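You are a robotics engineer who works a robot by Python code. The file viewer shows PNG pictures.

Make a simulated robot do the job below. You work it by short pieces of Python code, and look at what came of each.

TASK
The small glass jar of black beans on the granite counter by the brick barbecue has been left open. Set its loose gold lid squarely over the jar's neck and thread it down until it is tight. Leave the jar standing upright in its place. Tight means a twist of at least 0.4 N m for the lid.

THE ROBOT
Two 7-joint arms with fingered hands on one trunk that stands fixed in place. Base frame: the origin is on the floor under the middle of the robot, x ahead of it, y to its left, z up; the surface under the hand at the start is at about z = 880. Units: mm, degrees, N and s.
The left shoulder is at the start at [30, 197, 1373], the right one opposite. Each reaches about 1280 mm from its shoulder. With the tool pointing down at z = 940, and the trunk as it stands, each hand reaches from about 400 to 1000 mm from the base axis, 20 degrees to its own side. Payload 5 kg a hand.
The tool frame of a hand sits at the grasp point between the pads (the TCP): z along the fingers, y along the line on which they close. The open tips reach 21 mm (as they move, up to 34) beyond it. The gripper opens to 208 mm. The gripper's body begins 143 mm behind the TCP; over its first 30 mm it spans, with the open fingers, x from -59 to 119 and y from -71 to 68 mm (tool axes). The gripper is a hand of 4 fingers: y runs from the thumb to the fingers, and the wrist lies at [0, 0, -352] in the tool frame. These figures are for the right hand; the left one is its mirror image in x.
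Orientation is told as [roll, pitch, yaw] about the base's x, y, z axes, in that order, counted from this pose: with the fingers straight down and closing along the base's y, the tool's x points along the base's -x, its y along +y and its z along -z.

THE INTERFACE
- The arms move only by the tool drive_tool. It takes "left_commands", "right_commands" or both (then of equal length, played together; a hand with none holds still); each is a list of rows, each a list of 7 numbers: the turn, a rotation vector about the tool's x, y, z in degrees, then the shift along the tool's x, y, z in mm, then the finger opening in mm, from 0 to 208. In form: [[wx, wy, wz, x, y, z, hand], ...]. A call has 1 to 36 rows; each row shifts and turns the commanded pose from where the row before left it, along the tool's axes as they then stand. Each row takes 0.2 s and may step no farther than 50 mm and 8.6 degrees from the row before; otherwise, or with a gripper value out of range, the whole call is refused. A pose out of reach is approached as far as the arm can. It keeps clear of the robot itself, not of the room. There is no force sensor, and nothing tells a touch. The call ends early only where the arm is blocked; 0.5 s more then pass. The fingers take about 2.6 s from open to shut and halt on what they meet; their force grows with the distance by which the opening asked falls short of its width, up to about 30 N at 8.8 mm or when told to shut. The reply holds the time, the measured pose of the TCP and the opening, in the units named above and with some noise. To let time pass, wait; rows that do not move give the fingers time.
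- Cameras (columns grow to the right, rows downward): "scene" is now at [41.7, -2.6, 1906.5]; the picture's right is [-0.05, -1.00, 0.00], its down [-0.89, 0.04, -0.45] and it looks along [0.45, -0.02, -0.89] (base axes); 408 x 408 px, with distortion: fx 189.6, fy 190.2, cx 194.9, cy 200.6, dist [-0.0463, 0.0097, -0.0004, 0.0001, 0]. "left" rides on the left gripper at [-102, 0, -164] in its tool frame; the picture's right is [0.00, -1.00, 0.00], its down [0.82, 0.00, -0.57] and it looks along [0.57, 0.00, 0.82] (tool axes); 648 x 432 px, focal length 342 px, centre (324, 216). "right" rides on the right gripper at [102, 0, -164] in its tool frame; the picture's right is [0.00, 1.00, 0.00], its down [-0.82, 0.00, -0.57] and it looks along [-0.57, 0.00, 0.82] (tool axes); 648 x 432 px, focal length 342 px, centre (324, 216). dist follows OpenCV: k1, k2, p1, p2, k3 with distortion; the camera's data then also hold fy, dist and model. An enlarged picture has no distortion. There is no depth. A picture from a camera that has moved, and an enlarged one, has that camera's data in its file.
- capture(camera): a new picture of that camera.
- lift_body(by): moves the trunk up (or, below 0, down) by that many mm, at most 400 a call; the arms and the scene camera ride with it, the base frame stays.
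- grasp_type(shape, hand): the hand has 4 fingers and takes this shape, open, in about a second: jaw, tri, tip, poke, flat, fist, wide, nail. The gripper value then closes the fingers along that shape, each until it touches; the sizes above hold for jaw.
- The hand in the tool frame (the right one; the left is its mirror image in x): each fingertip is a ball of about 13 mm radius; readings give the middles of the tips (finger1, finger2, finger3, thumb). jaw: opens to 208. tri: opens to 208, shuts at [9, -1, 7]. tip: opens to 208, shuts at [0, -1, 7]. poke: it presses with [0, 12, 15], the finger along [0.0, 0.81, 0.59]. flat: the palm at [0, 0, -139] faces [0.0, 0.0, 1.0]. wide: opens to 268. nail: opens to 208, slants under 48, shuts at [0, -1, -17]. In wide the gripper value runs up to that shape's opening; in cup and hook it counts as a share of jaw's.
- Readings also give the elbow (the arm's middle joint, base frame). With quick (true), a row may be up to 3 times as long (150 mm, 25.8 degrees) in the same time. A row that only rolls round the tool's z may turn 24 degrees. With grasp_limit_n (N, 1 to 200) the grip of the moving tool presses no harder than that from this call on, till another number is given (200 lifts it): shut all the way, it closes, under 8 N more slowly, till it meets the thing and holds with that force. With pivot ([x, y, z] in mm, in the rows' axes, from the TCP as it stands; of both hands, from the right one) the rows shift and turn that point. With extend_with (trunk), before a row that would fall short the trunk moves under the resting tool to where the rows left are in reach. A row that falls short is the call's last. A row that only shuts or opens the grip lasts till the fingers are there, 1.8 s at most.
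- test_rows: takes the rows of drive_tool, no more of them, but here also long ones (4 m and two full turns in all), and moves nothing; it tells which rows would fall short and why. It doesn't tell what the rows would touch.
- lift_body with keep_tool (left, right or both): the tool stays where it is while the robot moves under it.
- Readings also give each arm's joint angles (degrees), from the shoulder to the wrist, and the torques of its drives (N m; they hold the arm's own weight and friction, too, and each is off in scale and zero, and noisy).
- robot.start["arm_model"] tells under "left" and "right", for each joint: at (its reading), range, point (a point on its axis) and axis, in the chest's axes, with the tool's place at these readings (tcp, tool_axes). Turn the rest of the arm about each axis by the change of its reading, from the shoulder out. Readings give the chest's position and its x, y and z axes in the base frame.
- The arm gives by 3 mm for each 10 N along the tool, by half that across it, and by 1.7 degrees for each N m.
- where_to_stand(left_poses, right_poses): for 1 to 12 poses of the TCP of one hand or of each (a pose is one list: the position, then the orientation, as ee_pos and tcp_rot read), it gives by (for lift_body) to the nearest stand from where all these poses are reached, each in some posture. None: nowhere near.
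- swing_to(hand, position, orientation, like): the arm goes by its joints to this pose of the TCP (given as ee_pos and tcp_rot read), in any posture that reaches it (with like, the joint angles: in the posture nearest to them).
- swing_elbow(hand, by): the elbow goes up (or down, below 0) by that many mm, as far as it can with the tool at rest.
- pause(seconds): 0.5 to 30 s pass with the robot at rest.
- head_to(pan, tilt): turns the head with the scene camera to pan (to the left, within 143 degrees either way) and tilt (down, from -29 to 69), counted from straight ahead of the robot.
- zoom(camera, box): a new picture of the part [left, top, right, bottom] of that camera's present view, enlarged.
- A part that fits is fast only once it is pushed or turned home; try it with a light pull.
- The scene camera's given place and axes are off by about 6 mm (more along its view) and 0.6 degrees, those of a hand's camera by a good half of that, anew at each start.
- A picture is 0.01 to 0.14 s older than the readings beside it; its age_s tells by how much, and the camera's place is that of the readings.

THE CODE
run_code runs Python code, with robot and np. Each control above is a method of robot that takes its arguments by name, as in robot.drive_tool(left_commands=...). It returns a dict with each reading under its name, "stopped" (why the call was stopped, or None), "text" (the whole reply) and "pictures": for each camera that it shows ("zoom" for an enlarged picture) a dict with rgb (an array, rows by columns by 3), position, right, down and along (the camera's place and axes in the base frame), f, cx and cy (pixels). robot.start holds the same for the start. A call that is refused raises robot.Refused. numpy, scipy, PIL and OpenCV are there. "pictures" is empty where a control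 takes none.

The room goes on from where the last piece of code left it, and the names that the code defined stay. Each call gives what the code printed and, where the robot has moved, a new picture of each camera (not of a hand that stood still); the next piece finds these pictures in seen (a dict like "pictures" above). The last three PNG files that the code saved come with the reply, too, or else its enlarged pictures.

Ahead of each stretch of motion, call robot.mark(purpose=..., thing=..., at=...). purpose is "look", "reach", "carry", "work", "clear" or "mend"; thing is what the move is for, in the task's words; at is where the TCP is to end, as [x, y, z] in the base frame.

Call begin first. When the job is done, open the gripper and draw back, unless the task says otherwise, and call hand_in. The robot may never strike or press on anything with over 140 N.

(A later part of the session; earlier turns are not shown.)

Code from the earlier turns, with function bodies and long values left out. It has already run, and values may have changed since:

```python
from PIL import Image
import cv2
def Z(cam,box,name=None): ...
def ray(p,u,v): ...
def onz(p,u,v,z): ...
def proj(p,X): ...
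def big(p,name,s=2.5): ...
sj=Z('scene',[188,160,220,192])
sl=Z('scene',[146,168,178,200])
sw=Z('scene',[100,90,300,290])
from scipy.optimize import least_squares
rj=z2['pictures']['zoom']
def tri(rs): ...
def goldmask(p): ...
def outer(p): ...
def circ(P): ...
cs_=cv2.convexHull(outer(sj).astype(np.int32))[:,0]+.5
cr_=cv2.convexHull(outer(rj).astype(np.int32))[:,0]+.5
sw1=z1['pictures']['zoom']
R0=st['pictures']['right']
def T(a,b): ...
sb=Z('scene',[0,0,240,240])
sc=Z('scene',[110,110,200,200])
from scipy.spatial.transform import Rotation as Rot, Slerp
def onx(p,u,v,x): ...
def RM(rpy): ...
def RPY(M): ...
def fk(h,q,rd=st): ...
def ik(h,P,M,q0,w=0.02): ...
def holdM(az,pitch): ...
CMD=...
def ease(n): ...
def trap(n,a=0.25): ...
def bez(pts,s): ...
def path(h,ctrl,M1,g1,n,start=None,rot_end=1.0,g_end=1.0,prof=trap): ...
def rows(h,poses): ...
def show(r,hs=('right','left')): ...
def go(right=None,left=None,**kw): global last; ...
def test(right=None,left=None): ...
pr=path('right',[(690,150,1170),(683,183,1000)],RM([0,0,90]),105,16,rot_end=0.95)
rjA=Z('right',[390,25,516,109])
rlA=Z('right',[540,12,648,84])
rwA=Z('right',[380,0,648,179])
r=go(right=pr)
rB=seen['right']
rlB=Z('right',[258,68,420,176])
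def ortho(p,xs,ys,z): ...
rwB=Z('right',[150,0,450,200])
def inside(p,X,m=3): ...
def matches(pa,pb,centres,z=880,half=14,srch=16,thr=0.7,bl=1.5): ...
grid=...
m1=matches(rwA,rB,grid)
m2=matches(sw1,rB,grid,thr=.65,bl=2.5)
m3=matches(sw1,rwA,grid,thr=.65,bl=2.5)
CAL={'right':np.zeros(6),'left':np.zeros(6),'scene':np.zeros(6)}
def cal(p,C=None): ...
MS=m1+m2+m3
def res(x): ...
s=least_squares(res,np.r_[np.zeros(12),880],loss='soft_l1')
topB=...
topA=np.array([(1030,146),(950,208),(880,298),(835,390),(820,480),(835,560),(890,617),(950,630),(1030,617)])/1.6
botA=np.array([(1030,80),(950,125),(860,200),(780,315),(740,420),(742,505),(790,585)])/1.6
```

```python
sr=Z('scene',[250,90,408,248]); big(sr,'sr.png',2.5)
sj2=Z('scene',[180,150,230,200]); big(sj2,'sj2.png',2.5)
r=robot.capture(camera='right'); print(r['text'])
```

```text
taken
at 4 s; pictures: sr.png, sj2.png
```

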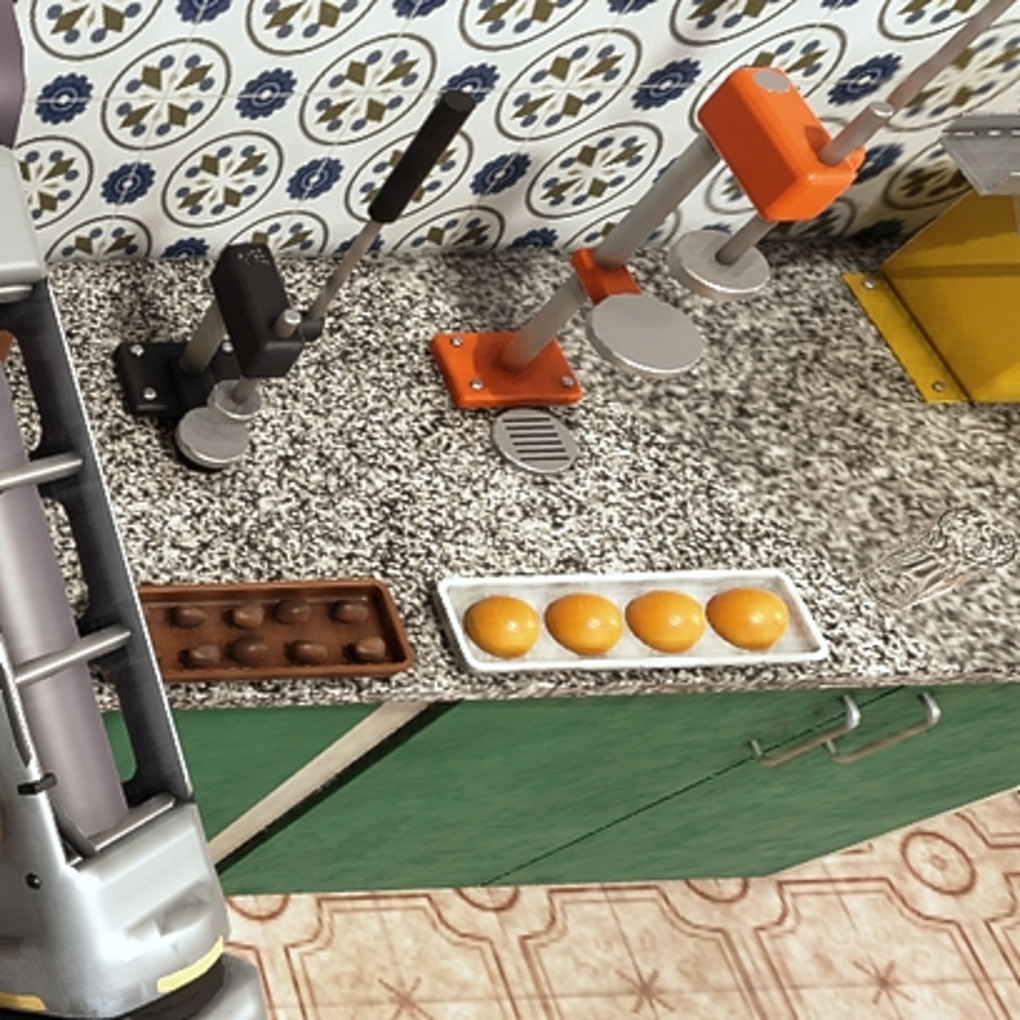

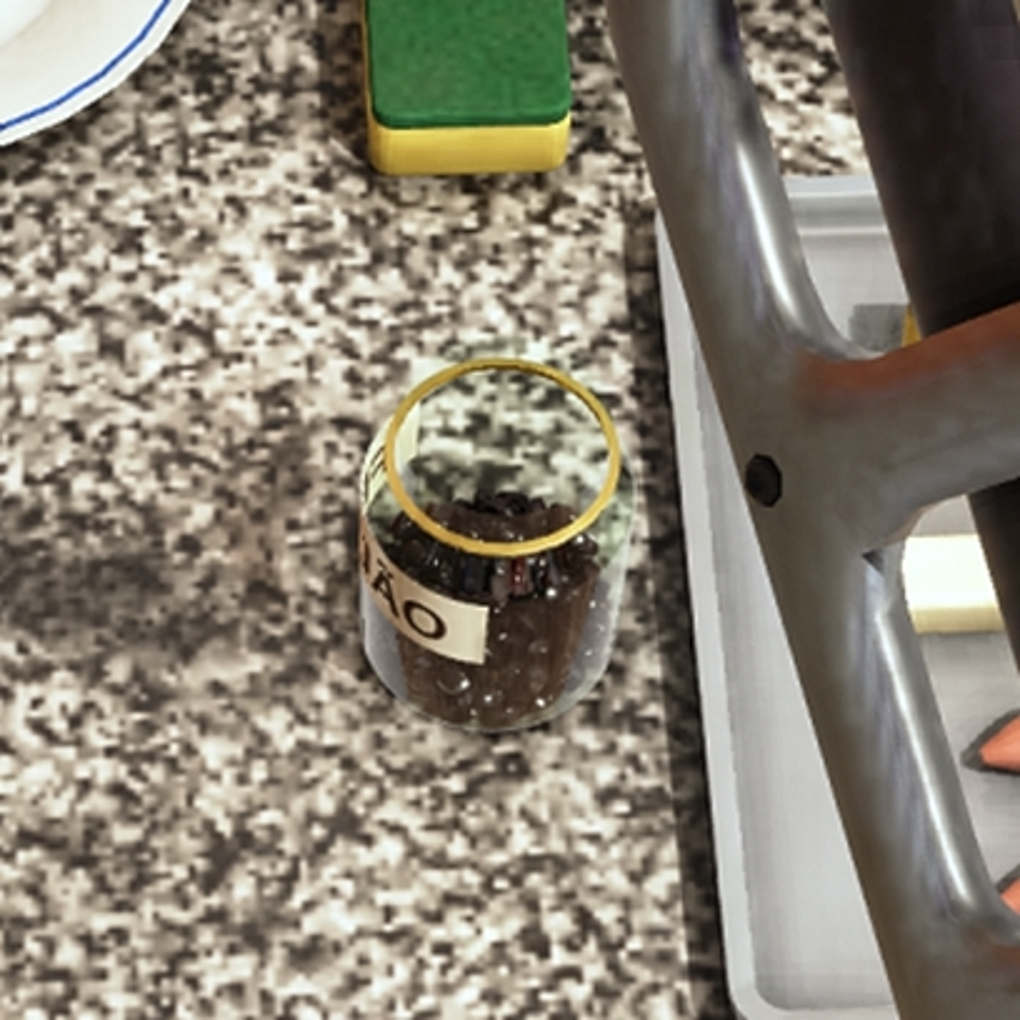

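```python
robot.mark(purpose='reach',thing='gold lid',at=[668,180,904])
r=go(right=path('right',[(668,180,970),(668,180,907)],RM([0,0,90]),86,7))
rC=Z('right',[200,90,470,270],'rC.png'); rC['cam']='right'
```

```text
t 6.3 stopped None
right [665.6, 180.4, 908.9] [0.1, -0.1, 90.1] cmd [668. 180. 907.] [ 0.  0. 90.] open 85.1 jaw
   tips [[37.1, 55.8, 8.0], [0.7, 55.7, 8.4], [-37.1, 56.6, 7.9], [0.0, -57.8, 5.4]]
   q [-24.5, 68.1, 3.0, 83.7, -32.0, 41.9, -127.8] tau [-17.34, -54.92, 8.35, -13.45, -0.41, 0.63, 0.05] elbow [449.8, -62.8, 1568.3]
at 6 s; pictures: scene, right, rC.png
```

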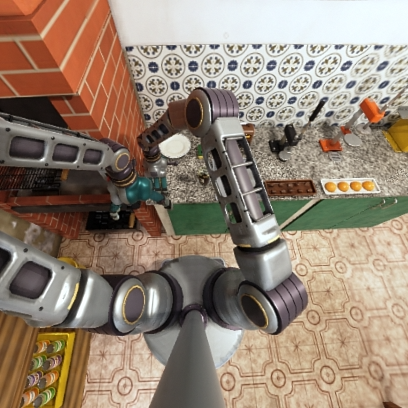

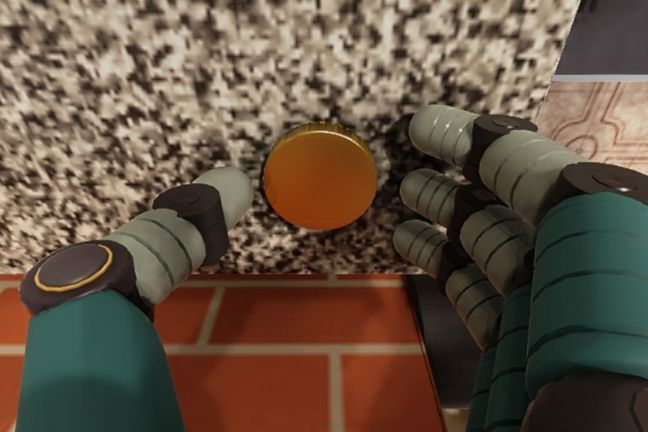

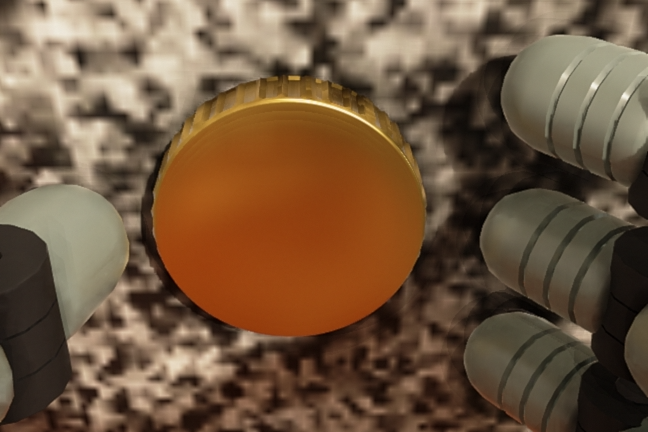

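```python
rCw=seen['right']; rCw['cam']='right'; rdC=r
grid2=[(x,y) for x in range(570,860,16) for y in range(70,262,16) if np.hypot(x-669,y-180)>58]
m4=matches(rB,rCw,grid2,half=10,srch=8,thr=.85); m5=matches(rwA,rCw,grid2,half=10,srch=10,thr=.8); m1=matches(rwA,rB,grid2,half=10,srch=10,thr=.8)
print(len(m4),len(m5),len(m1)); MS=m1+m2+m3+m4+m5
def tips(rd,h):
    M=RM(rd[h+'_tcp_rot']); return np.array(rd[h+'_ee_pos'])+np.array(rd[h+'_fingertips'])@M.T
TP=tips(rdC,'right')
edge={0:[(501,92),(512,60),(540,38),(510,126),(530,146)],1:[(480,243),(490,214),(515,193),(488,272),(505,290)],2:[(464,358),(474,330),(500,314),(473,386)],3:[(129,242),(120,212),(95,190),(65,184),(122,272)]}
def tipres(C):
    p=cal(rC,C); return np.array([np.linalg.norm(np.cross(TP[k]-p['position'],ray(p,*u)))-13 for k in edge for u in edge[k]])
print('tip res nominal',tipres({'right':np.zeros(6)})); print('tip res cal',tipres(CAL))
def res2(x): return np.r_[res(x),tipres({'right':x[:6]})/1.5]
for fn in (res,res2):
    s=least_squares(fn,np.r_[np.zeros(12),880],loss='soft_l1'); print(s.x, np.sqrt(np.diag(np.linalg.inv(s.jac.T@s.jac))))
    CAL['right'],CAL['scene'],ZC=s.x[:6],s.x[6:12],s.x[12]
    print(tipres(CAL))
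    topC=np.array([(153,215),(165,272),(215,318),(290,336),(365,318),(412,268),(426,215),(408,160),(360,117),(290,99),(220,116),(170,162)])
    for z in (890,895,900):
        print(z,np.array(circ(np.array([onz(cal(rlB),*u,z) for u in topB]))),np.array(circ(np.array([onz(cal(rlA),*u,z) for u in topA]))),np.array(circ(np.array([onz(cal(rC),*u,z) for u in topC]))))
print(TP)
```

```text
65 21 20
tip res nominal [-0.01  0.64  0.66 -0.92 -1.22 -0.23 -0.29  0.02 -0.2   0.09  0.6   1.52  1.6  -0.73  3.26  4.26  4.36  3.65  1.88]
tip res cal [1.76 1.78 0.89 1.04 0.42 1.77 1.09 0.31 1.84 1.75 2.64 2.85 1.83 1.43 1.21 2.4  3.1  3.16 0.12]
[  6.11   0.75  -0.96   0.46  -0.48  -0.46   0.32   7.93  33.94  -0.03  -0.08  -0.52 883.76] [0.82 1.56 2.05 0.08 0.2  0.27 3.1  3.66 3.13 0.17 0.16 0.32 2.41]
[-3.96 -1.5   0.8  -5.23 -4.02 -4.45 -2.54  0.41 -4.48 -2.79 -3.26 -0.12  2.5  -5.31  7.24  7.84  6.97  4.97  5.6 ]
890 [663.71 179.17  34.09   0.21] [665.98 183.03  33.09   0.37] [664.9  180.44  34.27   0.34]
895 [663.88 177.38  33.47   0.21] [665.23 178.74  32.75   0.37] [664.79 177.62  33.33   0.33]
900 [664.04 175.58  32.85   0.2 ] [664.48 174.44  32.4    0.37] [664.68 174.81  32.39   0.32]
[  3.43   2.97  -7.     0.53  -0.81   0.24  -3.19   3.14  25.62  -0.12   0.14   0.21 889.75] [0.58 0.78 1.72 0.07 0.14 0.16 3.37 3.19 2.44 0.16 0.17 0.19 1.74]
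[-2.54 -1.09  0.33 -3.12 -2.2  -2.17 -2.31 -1.09 -1.17  0.25 -0.91 -0.42  0.06 -1.07  2.21  3.39  3.98  3.88  1.02]
890 [666.9  179.53  34.84   0.21] [670.43 186.42  33.57   0.37] [668.71 181.93  35.4    0.35]
895 [667.06 177.74  34.22   0.21] [669.63 182.11  33.22   0.37] [668.57 179.13  34.46   0.34]
900 [667.21 175.94  33.6    0.21] [668.82 177.81  32.87   0.37] [668.44 176.33  33.52   0.33]
[[609.85 143.22 900.93]
 [609.89 179.62 900.6 ]
 [608.92 217.41 901.16]
 [723.39 180.51 903.4 ]]
at 6 s; pictures: none, as the robot has not moved
```

```python
def vkey(p): return tuple(np.round(p['position']/8).astype(int)) if p['cam']!='scene' else 'scene'
views={}
def vid(p):
    if p['cam']=='scene': return None
    for k,v in views.items():
        if np.linalg.norm(v-p['position'])<4: return k
    views[len(views)]=p['position']; return len(views)-1
for p in (rwA,rB,rCw): vid(p)
RAD=[13,13,13,15]
def tipres(C):
    p=cal(rC,C); return np.array([np.linalg.norm(np.cross(TP[k]-p['position'],ray(p,*u)))-RAD[k] for k in edge for u in edge[k]])
def gv(p,x):
    q=cal(p,{'right':x[:6],'scene':x[6:12]}); k=vid(p)
    return q if k is None else cal(q,{'right':x[13+6*k:19+6*k]})
def res3(x):
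    z=x[12]; cache={}
    def g(p):
        if id(p) not in cache: cache[id(p)]=gv(p,x)
        return cache[id(p)]
    r=[(onz(g(a),*ua,z)-onz(g(b),*ub,z))[:2]/(1.0 if 'scene' in(a['cam'],b['cam']) else .5) for a,ua,b,ub in MS]
    r=np.concatenate(r); r=np.sign(r)*np.sqrt(2*(np.sqrt(1+r*r)-1)+1e-12)
    return np.r_[r,x[:3]/np.array([2,2,3]),x[3:6]/.25,x[6:9]/np.array([4,4,7]),x[9:12]/.4,(z-880)/6,x[13:]/np.tile([.6,.6,.6,.12,.12,.12],3),tipres({'right':x[:6]})/2]
s=least_squares(res3,np.r_[np.zeros(12),880,np.zeros(18)]); print(s.x[:13],'\n',s.x[13:].reshape(3,6),'\n', np.sqrt(np.diag(np.linalg.inv(s.jac.T@s.jac)))[:13])
X3=s.x; CAL['right'],CAL['scene'],ZC=s.x[:6],s.x[6:12],s.x[12]; print(tipres(CAL))
for z in (890,895,900):
    print(z,*[np.array(circ(np.array([onz(gv(p,X3),*u,z) for u in U]))) for p,U in((rlB,topB),(rlA,topA),(rC,topC))])
for z in (960,970,980):
    print(z,np.array(circ(np.array([onz(cal(sj),u,v,z) for u,v in cs_]))),np.array(circ(np.array([onz(gv(rj,X3),u,v,z) for u,v in cr_]))))
```

```text
[ -0.37   2.09  -1.57   0.2   -0.1   -0.05   2.09   1.76  15.43  -0.33  -0.19  -0.31 881.06] 
 [[-0.19 -0.08 -0.06  0.05 -0.05 -0.03]
 [-0.71  0.06  0.11 -0.01 -0.07  0.02]
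 [ 0.62  0.2  -0.05  0.01  0.05  0.  ]] 
 [0.67 0.8  1.67 0.14 0.14 0.15 3.06 2.9  3.   0.15 0.15 0.17 1.92]
[ 0.19  0.34 -0.04 -0.17 -0.17  0.2  -0.6  -0.91  0.84  1.42  0.91  1.02  0.47  0.34 -0.01  0.62  0.73  0.37 -0.67]
890 [668.68 182.04  34.34   0.21] [670.01 184.6   33.58   0.36] [669.05 183.19  34.65   0.3 ]
895 [668.88 180.22  33.72   0.2 ] [669.23 180.23  33.23   0.35] [668.98 180.35  33.71   0.29]
900 [669.09 178.39  33.1    0.2 ] [668.44 175.86  32.87   0.35] [668.92 177.51  32.76   0.28]
960 [692.46 -86.73  34.25   0.32] [686.82 -80.94  35.4    0.2 ]
970 [685.53 -85.85  33.88   0.31] [684.57 -84.64  34.53   0.19]
980 [678.61 -84.98  33.52   0.31] [682.32 -88.35  33.66   0.19]
at 6 s; pictures: none, as the robot has not moved
```

```python
r=go(right=path('right',[(671,180,900)],RM([0,0,90]),80,2))
P,M,_=CMD['right']
r=go(right=[[P,M,0]])
rD=Z('right',[200,90,470,270],'rD.png'); rD['cam']='right'; rdD=r
```

```text
t 7.1 stopped None
right [670.2, 180.0, 902.8] [0.3, -0.1, 90.3] cmd [671. 180. 900.] [ 0.  0. 90.] open 74.6 jaw
   tips [[37.5, 51.2, 8.4], [-0.6, 50.5, 8.5], [-37.1, 51.0, 8.2], [0.1, -48.5, 4.3]]
   q [-24.1, 68.9, 3.1, 82.7, -32.0, 42.1, -128.1] tau [-17.37, -54.59, 7.5, -13.01, -0.55, 0.33, 0.01] elbow [453.0, -64.8, 1560.4]
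t 8.0 stopped None
right [671.1, 180.8, 903.4] [0.1, 0.0, 90.3] cmd [671. 180. 900.] [ 0.  0. 90.] open 64.8 jaw
   tips [[36.5, 45.9, 8.5], [-0.3, 45.0, 9.1], [-37.3, 45.4, 8.7], [0.1, -48.3, 6.0]]
   q [-24.2, 68.9, 3.0, 82.7, -32.1, 42.0, -128.1] tau [-17.15, -52.11, 7.74, -11.4, -0.32, 0.67, 0.03] elbow [451.7, -59.3, 1562.0]
at 8 s; pictures: scene, right, rD.png
```

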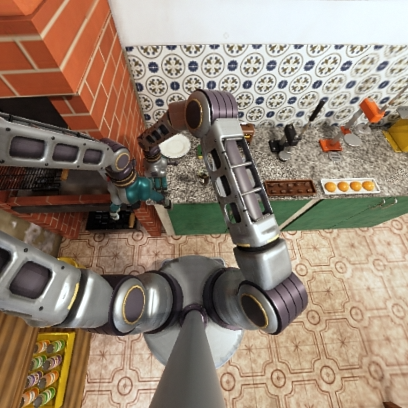

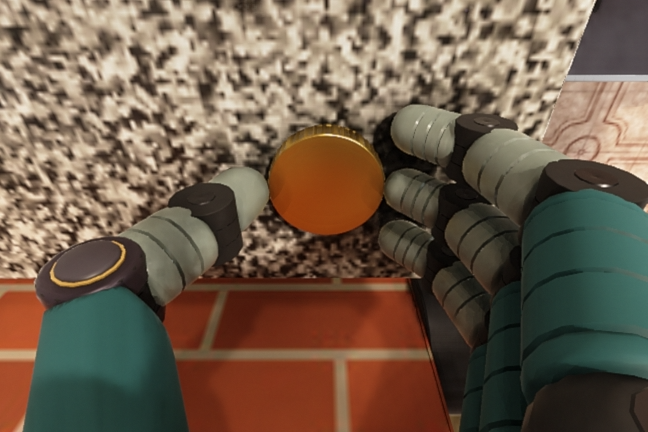

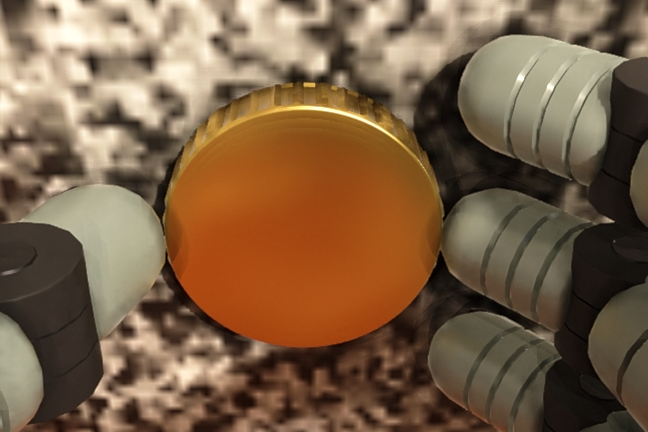

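```python
robot.mark(purpose='carry',thing='gold lid',at=[684,-86,1045])
r=go(right=path('right',[(671,180,935)],RM([0,0,90]),0,4))
rE=Z('right',[200,90,470,270],'rE.png'); rE['cam']='right'; rdE=r
```

```text
t 9.3 stopped None
right [669.2, 180.3, 937.7] [0.1, 0.0, 90.3] cmd [671. 180. 935.] [ 0.  0. 90.] open 51.0 jaw
   tips [[36.9, 26.7, 9.5], [-0.3, 45.0, 9.1], [-36.7, 26.7, 8.6], [0.1, -48.3, 6.0]]
   q [-24.4, 65.8, 3.9, 84.2, -31.8, 43.8, -128.1] tau [-17.34, -54.73, 9.16, -14.05, -0.29, 0.66, 0.0] elbow [440.8, -71.5, 1584.6]
at 9 s; pictures: scene, right, rE.png
```

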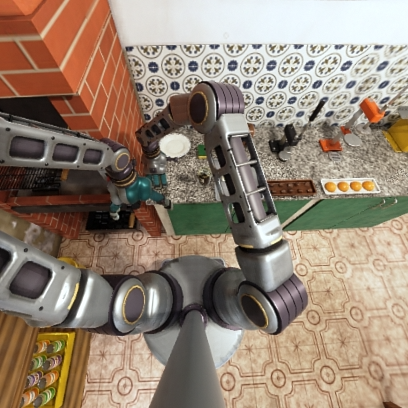

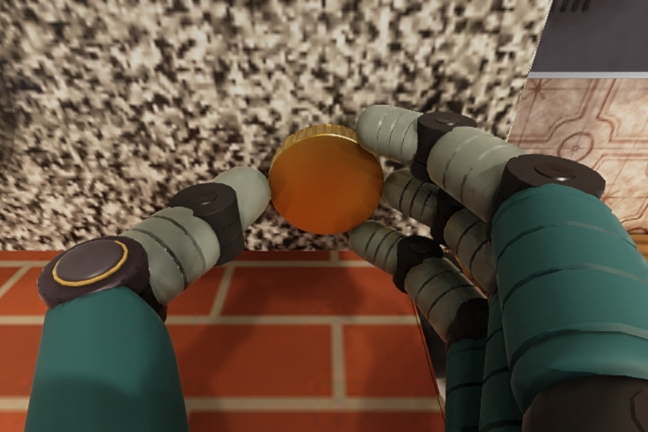

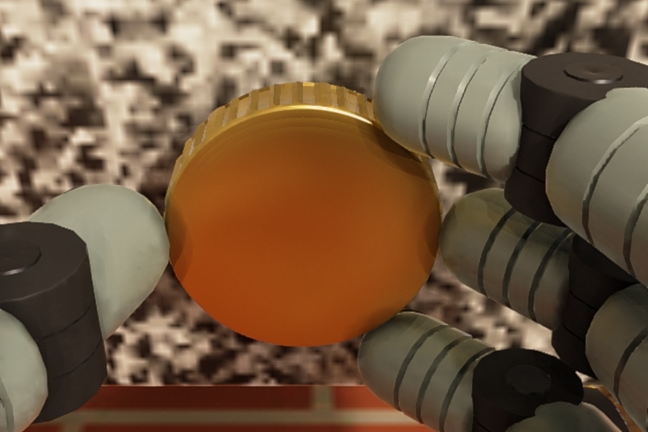

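```python
robot.mark(purpose='reach',thing='glass jar of black beans',at=[620,-62,948])
r=robot.grasp_type(shape='tip',hand='left'); last=r; show(r)
J=np.array([684.5,-85.5,930.])
ML=holdM(-20,15); zL=ML[:,2]
preL=J-(7+70)*zL
n=22
pR=path('right',[(671,175,1060),(684,0,1055),(686,-86,1045)],RM([0,0,95]),0,11); pR+= [pR[-1]]*(n-len(pR))
pL=path('left',[(420,100,1090),preL-110*zL+[0,0,10],preL],ML,140,n,rot_end=0.9)
t=test(right=pR,left=pL)
print(preL,RPY(ML))
```

```text
t 10.2 stopped None
right [669.2, 180.5, 937.5] [0.1, 0.0, 90.3] cmd [671. 180. 935.] [ 0.  0. 90.] open 50.8 jaw
   tips [[36.8, 26.9, 8.6], [-0.5, 44.4, 9.2], [-37.5, 26.1, 7.9], [0.1, -47.3, 6.5]]
   q [-24.4, 65.8, 3.9, 84.1, -31.8, 43.9, -128.1] tau [-17.6, -54.83, 8.5, -13.51, -0.41, 0.66, 0.01] elbow [441.9, -72.4, 1583.7]
left [399.3, 212.7, 1127.7] [-0.1, 0.1, 0.1] cmd [ 398.7  212.3 1129.5] [0. 0. 0.] open 207.8 tip
   tips [[-37.0, 159.8, -15.6], [0.0, 117.6, 7.2], [36.7, 160.0, -16.0], [-0.9, -120.0, 6.6]]
   q [-3.1, 7.6, 0.9, 142.1, -35.0, 37.0, 123.4] tau [-7.53, -18.69, 6.84, -12.34, 0.04, 0.12, 0.05] elbow [135.8, 351.7, 1814.0]
right_commands max turn 0.604395604395607 max step 39.21962781788159
left_commands max turn 5.1493593958984585 max step 24.386108544546016
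left hand would fall short: row 5, 6, 7, 8, 9, 10, 11, 12, 13, 14, 15, 16, 17, 18, 19 (row 5: joint 4 at its end (1 is at the shoulder); short by 17.0 mm and 4.0 degrees; another posture of the arm reaches the last pose; with extend_with the robot looks for a place from which the rows are in reach)
left fingertips at the last pose, as now bent (base frame): [[663.0, 92.0, 990.0], [661.0, 47.0, 948.0], [645.0, 98.0, 919.0], [579.0, -176.0, 949.0]]
right fingertips at the last pose, as now bent (base frame): [[660.0, -125.0, 1039.0], [639.0, -90.0, 1038.0], [655.0, -51.0, 1039.0], [731.0, -82.0, 1041.0]]
[614.61 -60.06 949.93] [  0. -75. -20.]
at 10 s; pictures: scene
```

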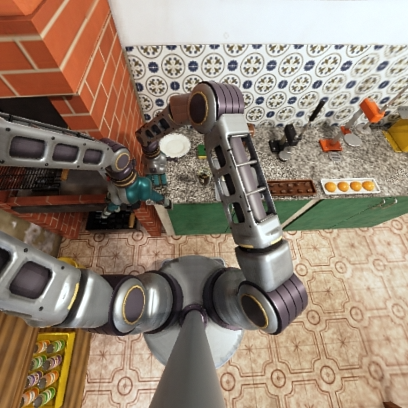

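```python
def over(p,circles,s=2.0,pc=None,extra=()):
    im=cv2.resize(p['rgb'],None,fx=s,fy=s,interpolation=cv2.INTER_CUBIC).copy(); q=pc or cal(p)
    a=np.linspace(0,2*np.pi,73)
    for (x,y,z,R),col in circles:
        for u,v in proj(q,np.c_[x+R*np.cos(a),y+R*np.sin(a),np.full(len(a),z)])*s: cv2.circle(im,(int(u),int(v)),1,col,-1)
    for X,col in extra:
        for u,v in proj(q,X)*s: cv2.circle(im,(int(u),int(v)),2,col,-1)
    return im
cc=[((684.5,-85.3,881,40),(255,0,0)),((684.5,-85.3,930,40),(0,255,0)),((684.5,-85.3,955,40),(0,200,255)),((684.5,-85.3,971,34.3),(255,255,255)),((684.5,-85.3,985,31),(255,0,255))]
Image.fromarray(over(rj,cc,1.7,gv(rj,X3))).save('o1.png'); Image.fromarray(over(sj,cc,2.4)).save('o2.png')
sb['cam']='scene'; q=cal(sb); print('bbq corner',onz(q,692/2.5,996/2.5,0)); print('counter front',onz(cal(sw),240/2.5,585/2.5,881),onz(cal(sw),570/2.5,575/2.5,881))
```

```text
bbq corner [591.05 322.83   0.  ]
counter front [530.54 264.42 881.  ] [ 527.98 -127.12  881.  ]
at 10 s; pictures: o1.png, o2.png
```

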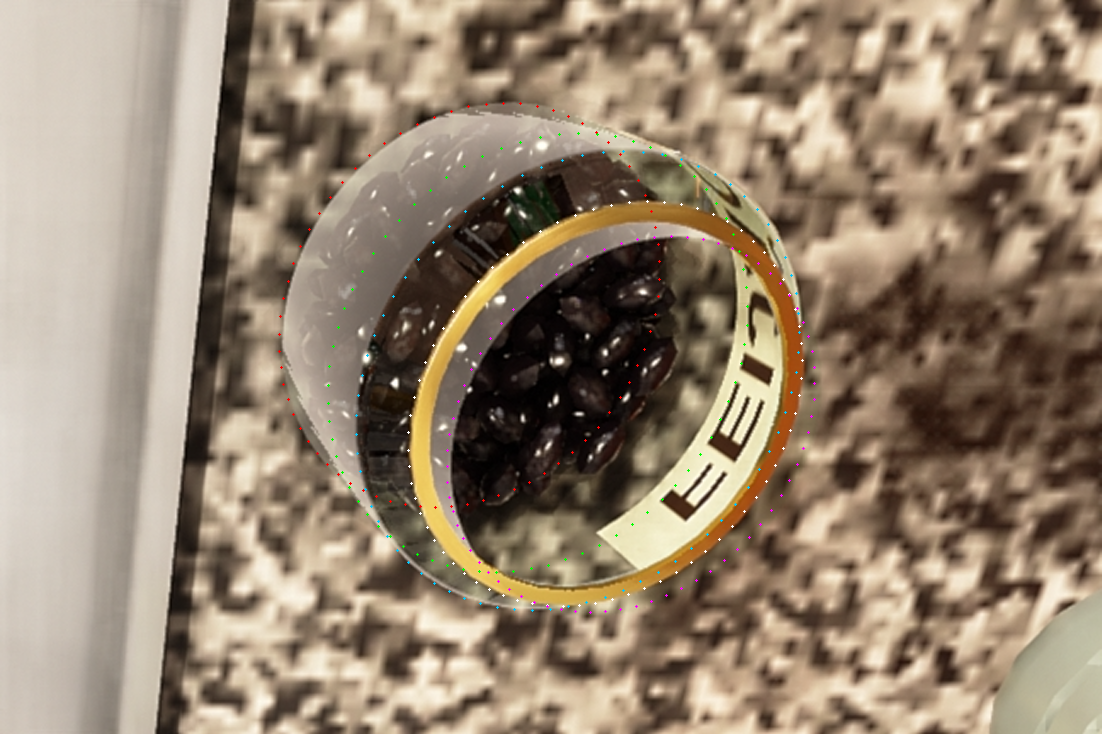

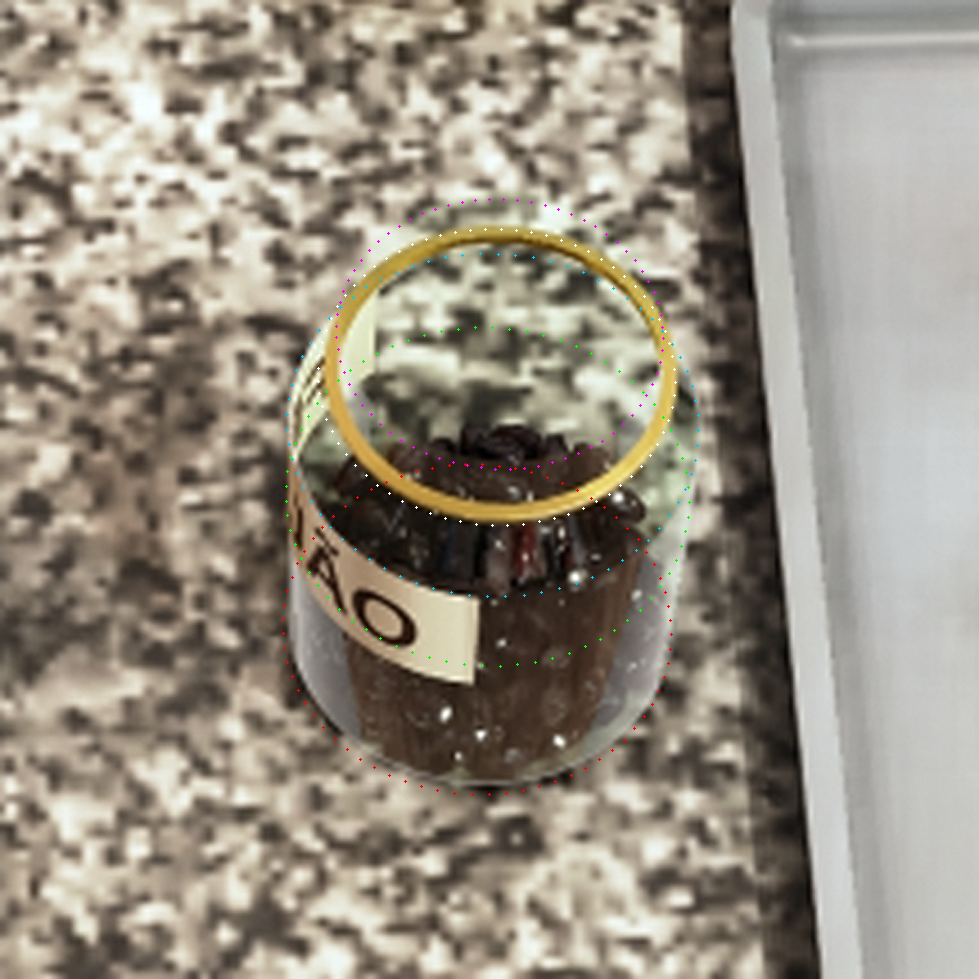

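```python
J=np.array([684.5,-85.3,934.]); ML=holdM(-35,17); zL=ML[:,2]
preL=J-(7+62)*zL
def leftpath(n,bulge,g1=130):
    P0,M0,g0=CMD['left']; W0=P0-352*M0[:,2]; W1=preL-352*zL; out=[]
    for s in trap(n):
        W=bez([W0,W0+bulge[0],W1+bulge[1],W1],s)
        pitch=90+(17-90)*s; az=-35*min(1,s*1.0)
        M=holdM(az,pitch); out.append([W+352*M[:,2],M,g0+(g1-g0)*min(1,s*1.6)])
    return out
n=18
pL=leftpath(n,[np.array([15,0,-140]),np.array([50,25,140])])
pR=path('right',[(671,175,1060),(684,0,1055),(686,-86,1045)],RM([0,0,95]),0,11); pR+= [pR[-1]]*(n-len(pR))
q=np.array(last['left_joint angles'])
for (P,M,g),(PR,_,_) in zip(pL,pR):
    q,e=ik('left',P,M,q); pts=fk('left',q)[2]
    th=P+M@[0,-g/2-15,6]; f2=P+M@[0,g/2+13,7]; f3=P+M@[37,160,-16]
    print(P.round(),'j4',round(q[3]),'elbow',pts[3].round(),'th',th.round(),round(np.hypot(*(th-J)[:2])),'f2',round(np.hypot(*(f2-J)[:2])),'f3z',round(f3[2]),'R',PR.round())
t=test(right=pR,left=pL)
```

```text
[ 403.  212. 1126.] j4 142 elbow [ 144.  352. 1813.] th [ 402.   94. 1120.] 334 f2 500 f3z 1142 R [671. 180. 942.]
[ 415.  212. 1116.] j4 142 elbow [ 154.  350. 1811.] th [ 413.   95. 1110.] 326 f2 491 f3z 1130 R [671. 176. 963.]
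[ 435.  210. 1100.] j4 142 elbow [ 173.  347. 1806.] th [ 430.   96. 1094.] 312 f2 475 f3z 1112 R [672. 159. 995.]
[ 462.  206. 1079.] j4 143 elbow [ 200.  337. 1800.] th [ 454.   95. 1073.] 293 f2 453 f3z 1089 R [ 674.  130. 1020.]
[ 495.  196. 1055.] j4 143 elbow [ 235.  321. 1789.] th [ 483.   91. 1049.] 267 f2 423 f3z 1061 R [ 677.   94. 1036.]
[ 526.  183. 1034.] j4 143 elbow [ 264.  513. 1649.] th [ 511.   83. 1028.] 242 f2 392 f3z 1036 R [ 679.   56. 1045.]
[ 554.  167. 1015.] j4 143 elbow [ 282.  566. 1550.] th [ 536.   71. 1010.] 216 f2 360 f3z 1013 R [ 681.   17. 1049.]
[579. 147. 999.] j4 142 elbow [ 293.  583. 1484.] th [558.  57. 994.] 190 f2 329 f3z 994 R [ 683.  -22. 1049.]
[601. 125. 986.] j4 142 elbow [ 301.  589. 1431.] th [578.  41. 982.] 165 f2 296 f3z 977 R [ 685.  -58. 1048.]
[618. 101. 976.] j4 141 elbow [ 305.  591. 1385.] th [594.  22. 971.] 141 f2 264 f3z 963 R [ 686.  -79. 1046.]
[632.  76. 968.] j4 140 elbow [ 305.  590. 1340.] th [605.   1. 963.] 117 f2 232 f3z 951 R [ 686.  -86. 1045.]
[640.  50. 961.] j4 138 elbow [ 222.  581. 1157.] th [611. -25. 958.] 96 f2 203 f3z 942 R [ 686.  -86. 1045.]
[645.  23. 957.] j4 137 elbow [ 121.  496. 1008.] th [612. -50. 954.] 81 f2 175 f3z 934 R [ 686.  -86. 1045.]
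[644.  -3. 955.] j4 135 elbow [ 106.  498. 1006.] th [608. -75. 952.] 77 f2 146 f3z 929 R [ 686.  -86. 1045.]
[640. -23. 954.] j4 133 elbow [  94.  499. 1004.] th [602. -94. 952.] 83 f2 125 f3z 926 R [ 686.  -86. 1045.]
[635. -37. 954.] j4 132 elbow [  86.  499. 1003.] th [ 595. -106.  952.] 92 f2 110 f3z 924 R [ 686.  -86. 1045.]
[632. -45. 954.] j4 131 elbow [  81.  499. 1002.] th [ 591. -114.  952.] 98 f2 101 f3z 924 R [ 686.  -86. 1045.]
[630. -47. 954.] j4 131 elbow [  79.  499. 1002.] th [ 589. -116.  952.] 100 f2 98 f3z 923 R [ 686.  -86. 1045.]
right_commands max turn 0.604395604395607 max step 39.21962781788159
left_commands max turn 5.9718103981496755 max step 42.176369313435146
every row is in reach
left fingertips at the last pose, as now bent (base frame): [[718.0, 86.0, 995.0], [704.0, 44.0, 953.0], [700.0, 98.0, 924.0], [566.0, -150.0, 953.0]]
right fingertips at the last pose, as now bent (base frame): [[660.0, -125.0, 1039.0], [639.0, -90.0, 1038.0], [655.0, -51.0, 1039.0], [731.0, -82.0, 1041.0]]
at 10 s; pictures: scene
```

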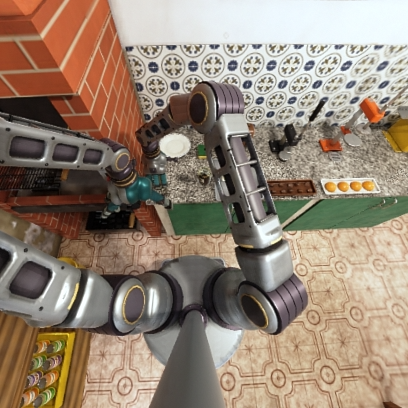

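```python
pL2=[list(CMD['left'])]*2+pL; pR2=pR+[pR[-1]]*2
robot.mark(purpose='carry',thing='gold lid',at=[686,-86,1045])
r=go(right=pR2,left=pL2); rdF=r
```

```text
t 15.4 stopped stopped in row 12 (left hand): the arm was blocked; the commanded pose is now the measured one
right [687.1, -87.7, 1047.1] [0.0, -0.9, 94.9] cmd [ 686.  -86. 1045.] [ 0.  0. 95.] open 0.1 jaw
   tips [[37.3, -1.1, 4.1], [0.0, 14.7, 9.0], [-37.4, -1.0, 3.4], [0.1, -7.1, 3.5]]
   q [-6.2, 43.3, 5.0, 99.8, -32.5, 45.1, -150.3] tau [-19.02, -45.69, 10.4, -13.61, -0.14, 0.56, 0.06] elbow [386.0, -270.0, 1688.0]
left [560.8, 144.2, 991.4] [1.3, -33.9, -6.8] cmd [630.45 -47.45 954.17] [ -0. -73. -35.] open 158.9 tip
   tips [[-37.1, 163.9, -19.4], [0.0, 94.7, 9.4], [37.3, 164.0, -20.6], [-0.2, -96.4, 6.5]]
   q [-46.2, 53.2, -47.8, 147.8, -16.0, -40.9, 115.0] tau [-14.44, -22.08, -5.62, -2.36, 2.82, -2.91, 0.32] elbow [331.1, 36.1, 1710.0]
at 16 s; pictures: scene, right, left
```

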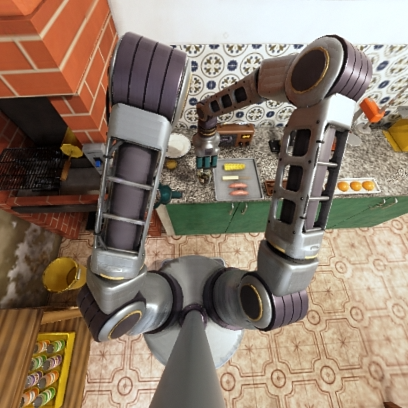

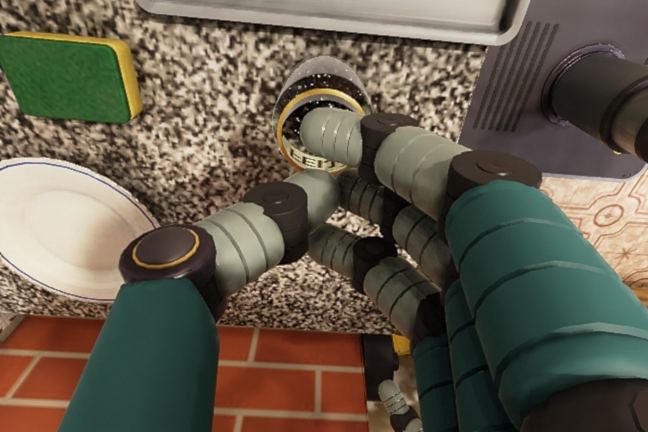

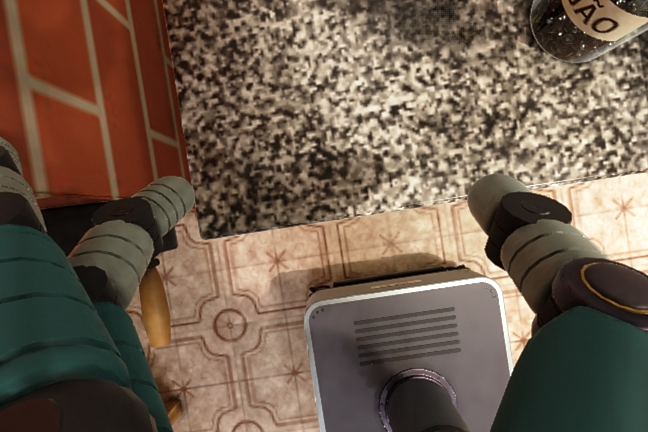

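```python
print(r['text'])
for h in('right','left'): print(h,tips(r,h).round())
CMD['left']=[np.array(r['left_ee_pos']),RM(r['left_tcp_rot']),159.]
s1=Z('scene',[140,120,220,200]); s1['cam']='scene'; big(s1,'s1.png',2.5)
s2=Z('scene',[50,110,150,210]); s2['cam']='scene'; big(s2,'s2.png',2.5)
r1=Z('right',[320,300,518,432]); r1['cam']='right'; big(r1,'r1.png',1.5)
rF=seen['right']; rF['cam']='right'; lF=seen['left']; lF['cam']='left'
```

```text
time: 15.4
left_ee_pos: [560.8, 144.2, 991.4]
left_tcp_rot: [1.3, -33.9, -6.8]
left_opening: 158.9
left_shape: tip
left_fingertips: [[-37.1, 163.9, -19.4], [0.0, 94.7, 9.4], [37.3, 164.0, -20.6], [-0.2, -96.4, 6.5]]
left_joint angles: [-46.2, 53.2, -47.8, 147.8, -16.0, -40.9, 115.0]
left_joint torques: [-14.44, -22.08, -5.62, -2.36, 2.82, -2.91, 0.32]
left_elbow: [331.1, 36.1, 1710.0]
right_ee_pos: [687.1, -87.7, 1047.1]
right_tcp_rot: [0.0, -0.9, 94.9]
right_opening: 0.1
right_shape: jaw
right_fingertips: [[37.3, -1.1, 4.1], [0.0, 14.7, 9.0], [-37.4, -1.0, 3.4], [0.1, -7.1, 3.5]]
right_joint angles: [-6.2, 43.3, 5.0, 99.8, -32.5, 45.1, -150.3]
right_joint torques: [-19.02, -45.69, 10.4, -13.61, -0.14, 0.56, 0.06]
right_elbow: [386.0, -270.0, 1688.0]
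left joints allow a turn about the tool's z of: [0.0, 0.0]
right joints allow a turn about the tool's z of: [170.0, -40.0]
trunk travel left (down, up): [-225.0, 265.0]
chest position: [8.5, -3.2, 1369.8]
chest axes: [[1.0, -0.0013, -0.005], [0.0014, 1.0, 0.0017], [0.005, -0.0017, 1.0]]
head pan, tilt: [-2.7, 63.2]
stopped in row 12 (left hand): the arm was blocked; the commanded pose is now the measured one
right [[ 691. -125. 1042.]
 [ 672.  -89. 1038.]
 [ 685.  -50. 1044.]
 [ 694.  -87. 1044.]]
left [[ 598.  304. 1031.]
 [ 576.  238.  985.]
 [ 536.  312.  991.]
 [ 554.   48.  984.]]
at 20 s; pictures: s1.png, s2.png, r1.png
```

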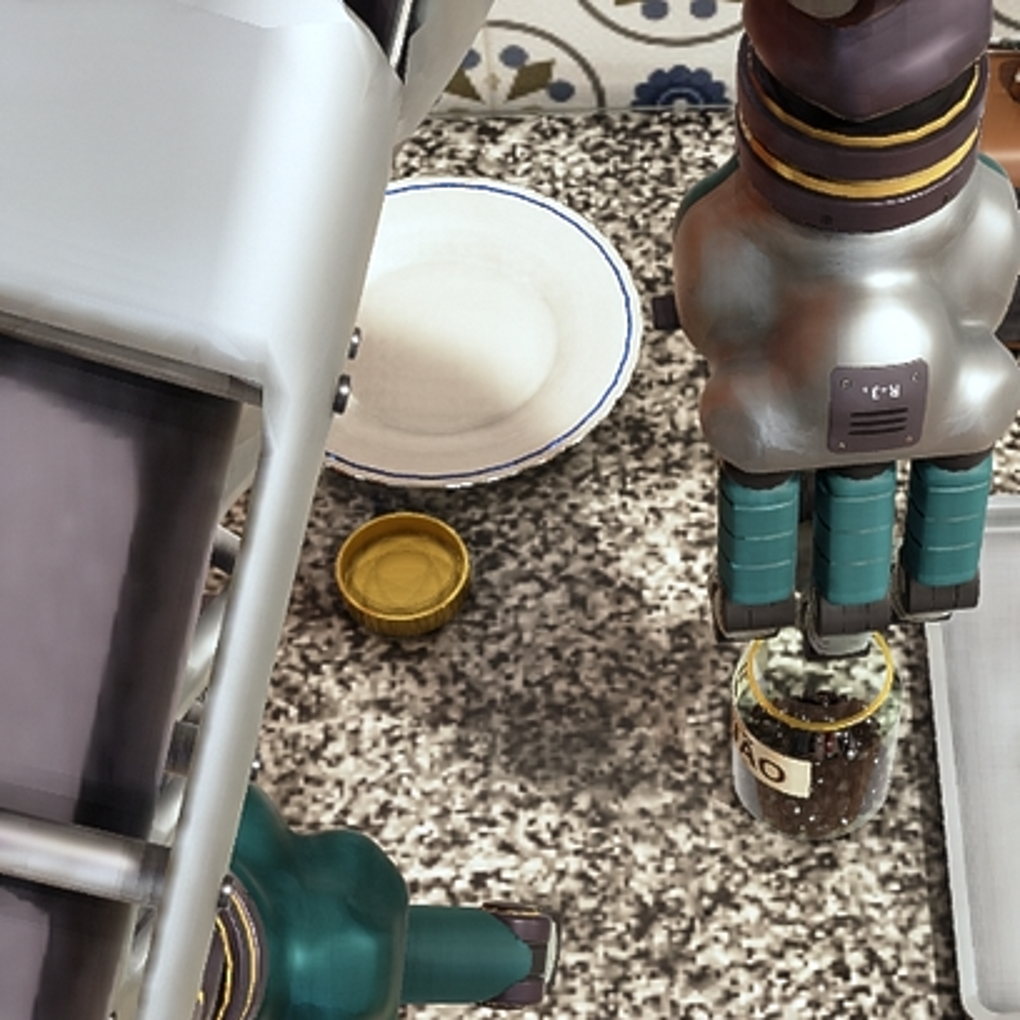

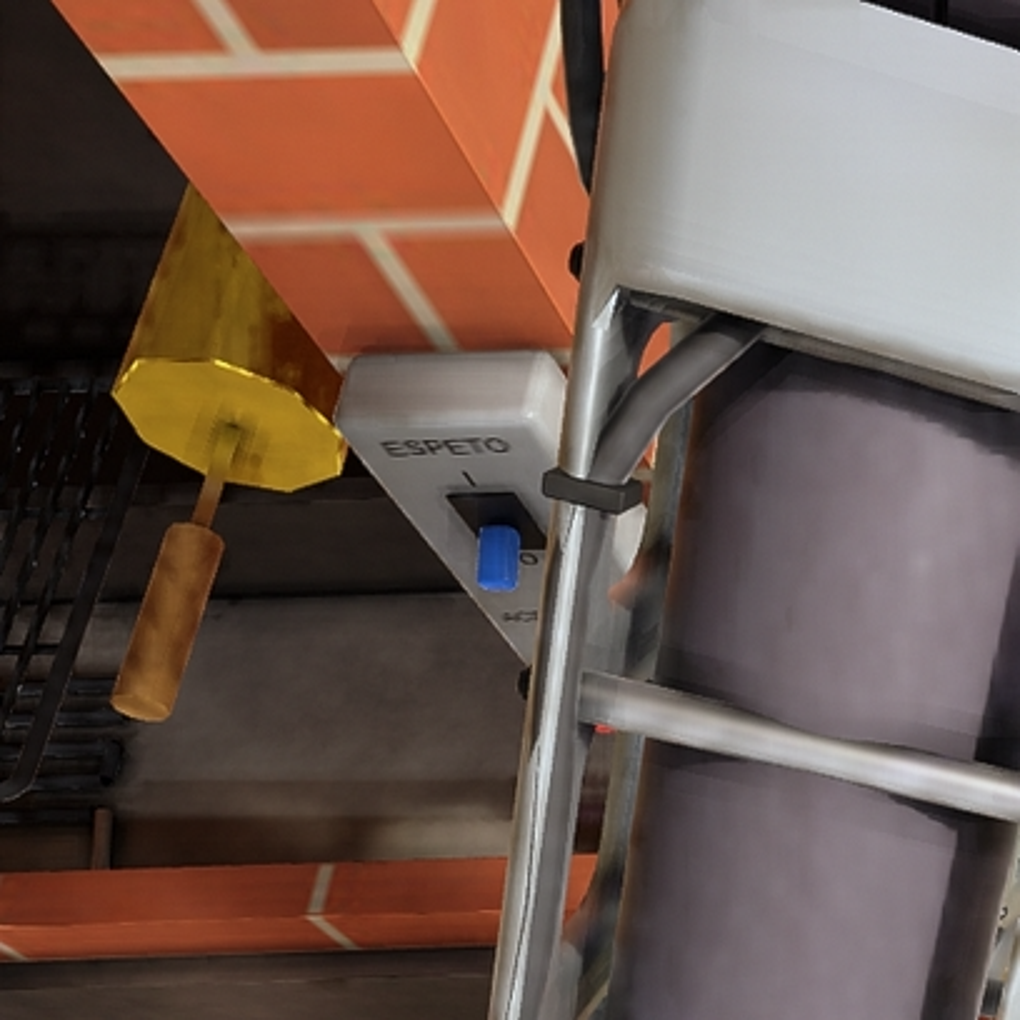

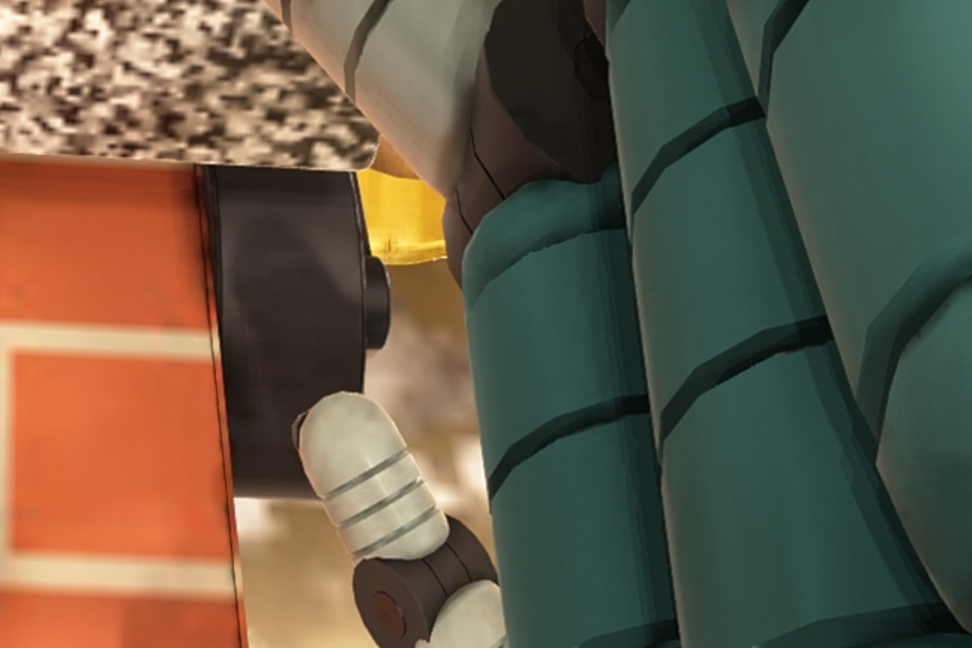

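```python
q=cal(s2)
for nme,uv in dict(top_back_L=(350,355),top_back_R=(555,352),top_front_L=(335,420),top_front_R=(528,420),blue_tip=(497,585),blue_base=(497,528),red=(603,728),pillar_edge=(572,335)).items():
    print(nme,[onx(q,uv[0]/2.5,uv[1]/2.5,x).round() for x in (591,565,545)])
print('red at start',[onx(cal(sb),475/2.5,763/2.5,x).round() for x in (565,555,545)])
for P,M,g in pL[:10]: print((P+M@[-37,164,-19]).round(),(P+M@[37,164,-19]).round())
s3=Z('scene',[50,110,150,210]); 
print('diff',np.abs(s3['rgb'].astype(int)-s2['rgb']).mean())
a=Z('scene',[55,135,115,195]); big(a,'a.png',2.2)
l1=Z('left',[0,60,330,280]); l1['cam']='left'; big(l1,'l1.png',1.6)
r2=Z('right',[0,0,648,432]); 
```

```text
top_back_L [array([ 591.,  414., 1333.]), array([ 565.,  394., 1359.]), array([ 545.,  378., 1380.])]
top_back_R [array([ 591.,  334., 1331.]), array([ 565.,  318., 1358.]), array([ 545.,  305., 1378.])]
top_front_L [array([ 591.,  440., 1296.]), array([ 565.,  418., 1325.]), array([ 545.,  402., 1346.])]
top_front_R [array([ 591.,  362., 1292.]), array([ 565.,  344., 1321.]), array([ 545.,  331., 1343.])]
blue_tip [array([ 591.,  426., 1182.]), array([ 565.,  405., 1216.]), array([ 545.,  389., 1242.])]
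blue_base [array([ 591.,  407., 1223.]), array([ 565.,  387., 1255.]), array([ 545.,  372., 1280.])]
red [array([ 591.,  428., 1056.]), array([ 565.,  408., 1096.]), array([ 545.,  392., 1127.])]
pillar_edge [array([ 591.,  323., 1340.]), array([ 565.,  307., 1366.]), array([ 545.,  295., 1386.])]
red at start [array([ 565.,  400., 1120.]), array([ 555.,  392., 1135.]), array([ 545.,  384., 1149.])]
[ 440.  376. 1145.] [ 366.  376. 1145.]
[ 454.  375. 1137.] [ 380.  377. 1133.]
[ 477.  372. 1122.] [ 403.  376. 1115.]
[ 508.  366. 1104.] [ 435.  372. 1092.]
[ 546.  355. 1083.] [ 475.  364. 1064.]
[ 581.  340. 1064.] [ 513.  352. 1039.]
[ 614.  322. 1048.] [ 549.  336. 1016.]
[ 643.  300. 1035.] [581. 316. 997.]
[ 668.  276. 1024.] [611. 294. 980.]
[ 689.  250. 1015.] [637. 269. 965.]
diff 0.9950459759067025
at 24 s; pictures: a.png, l1.png
```

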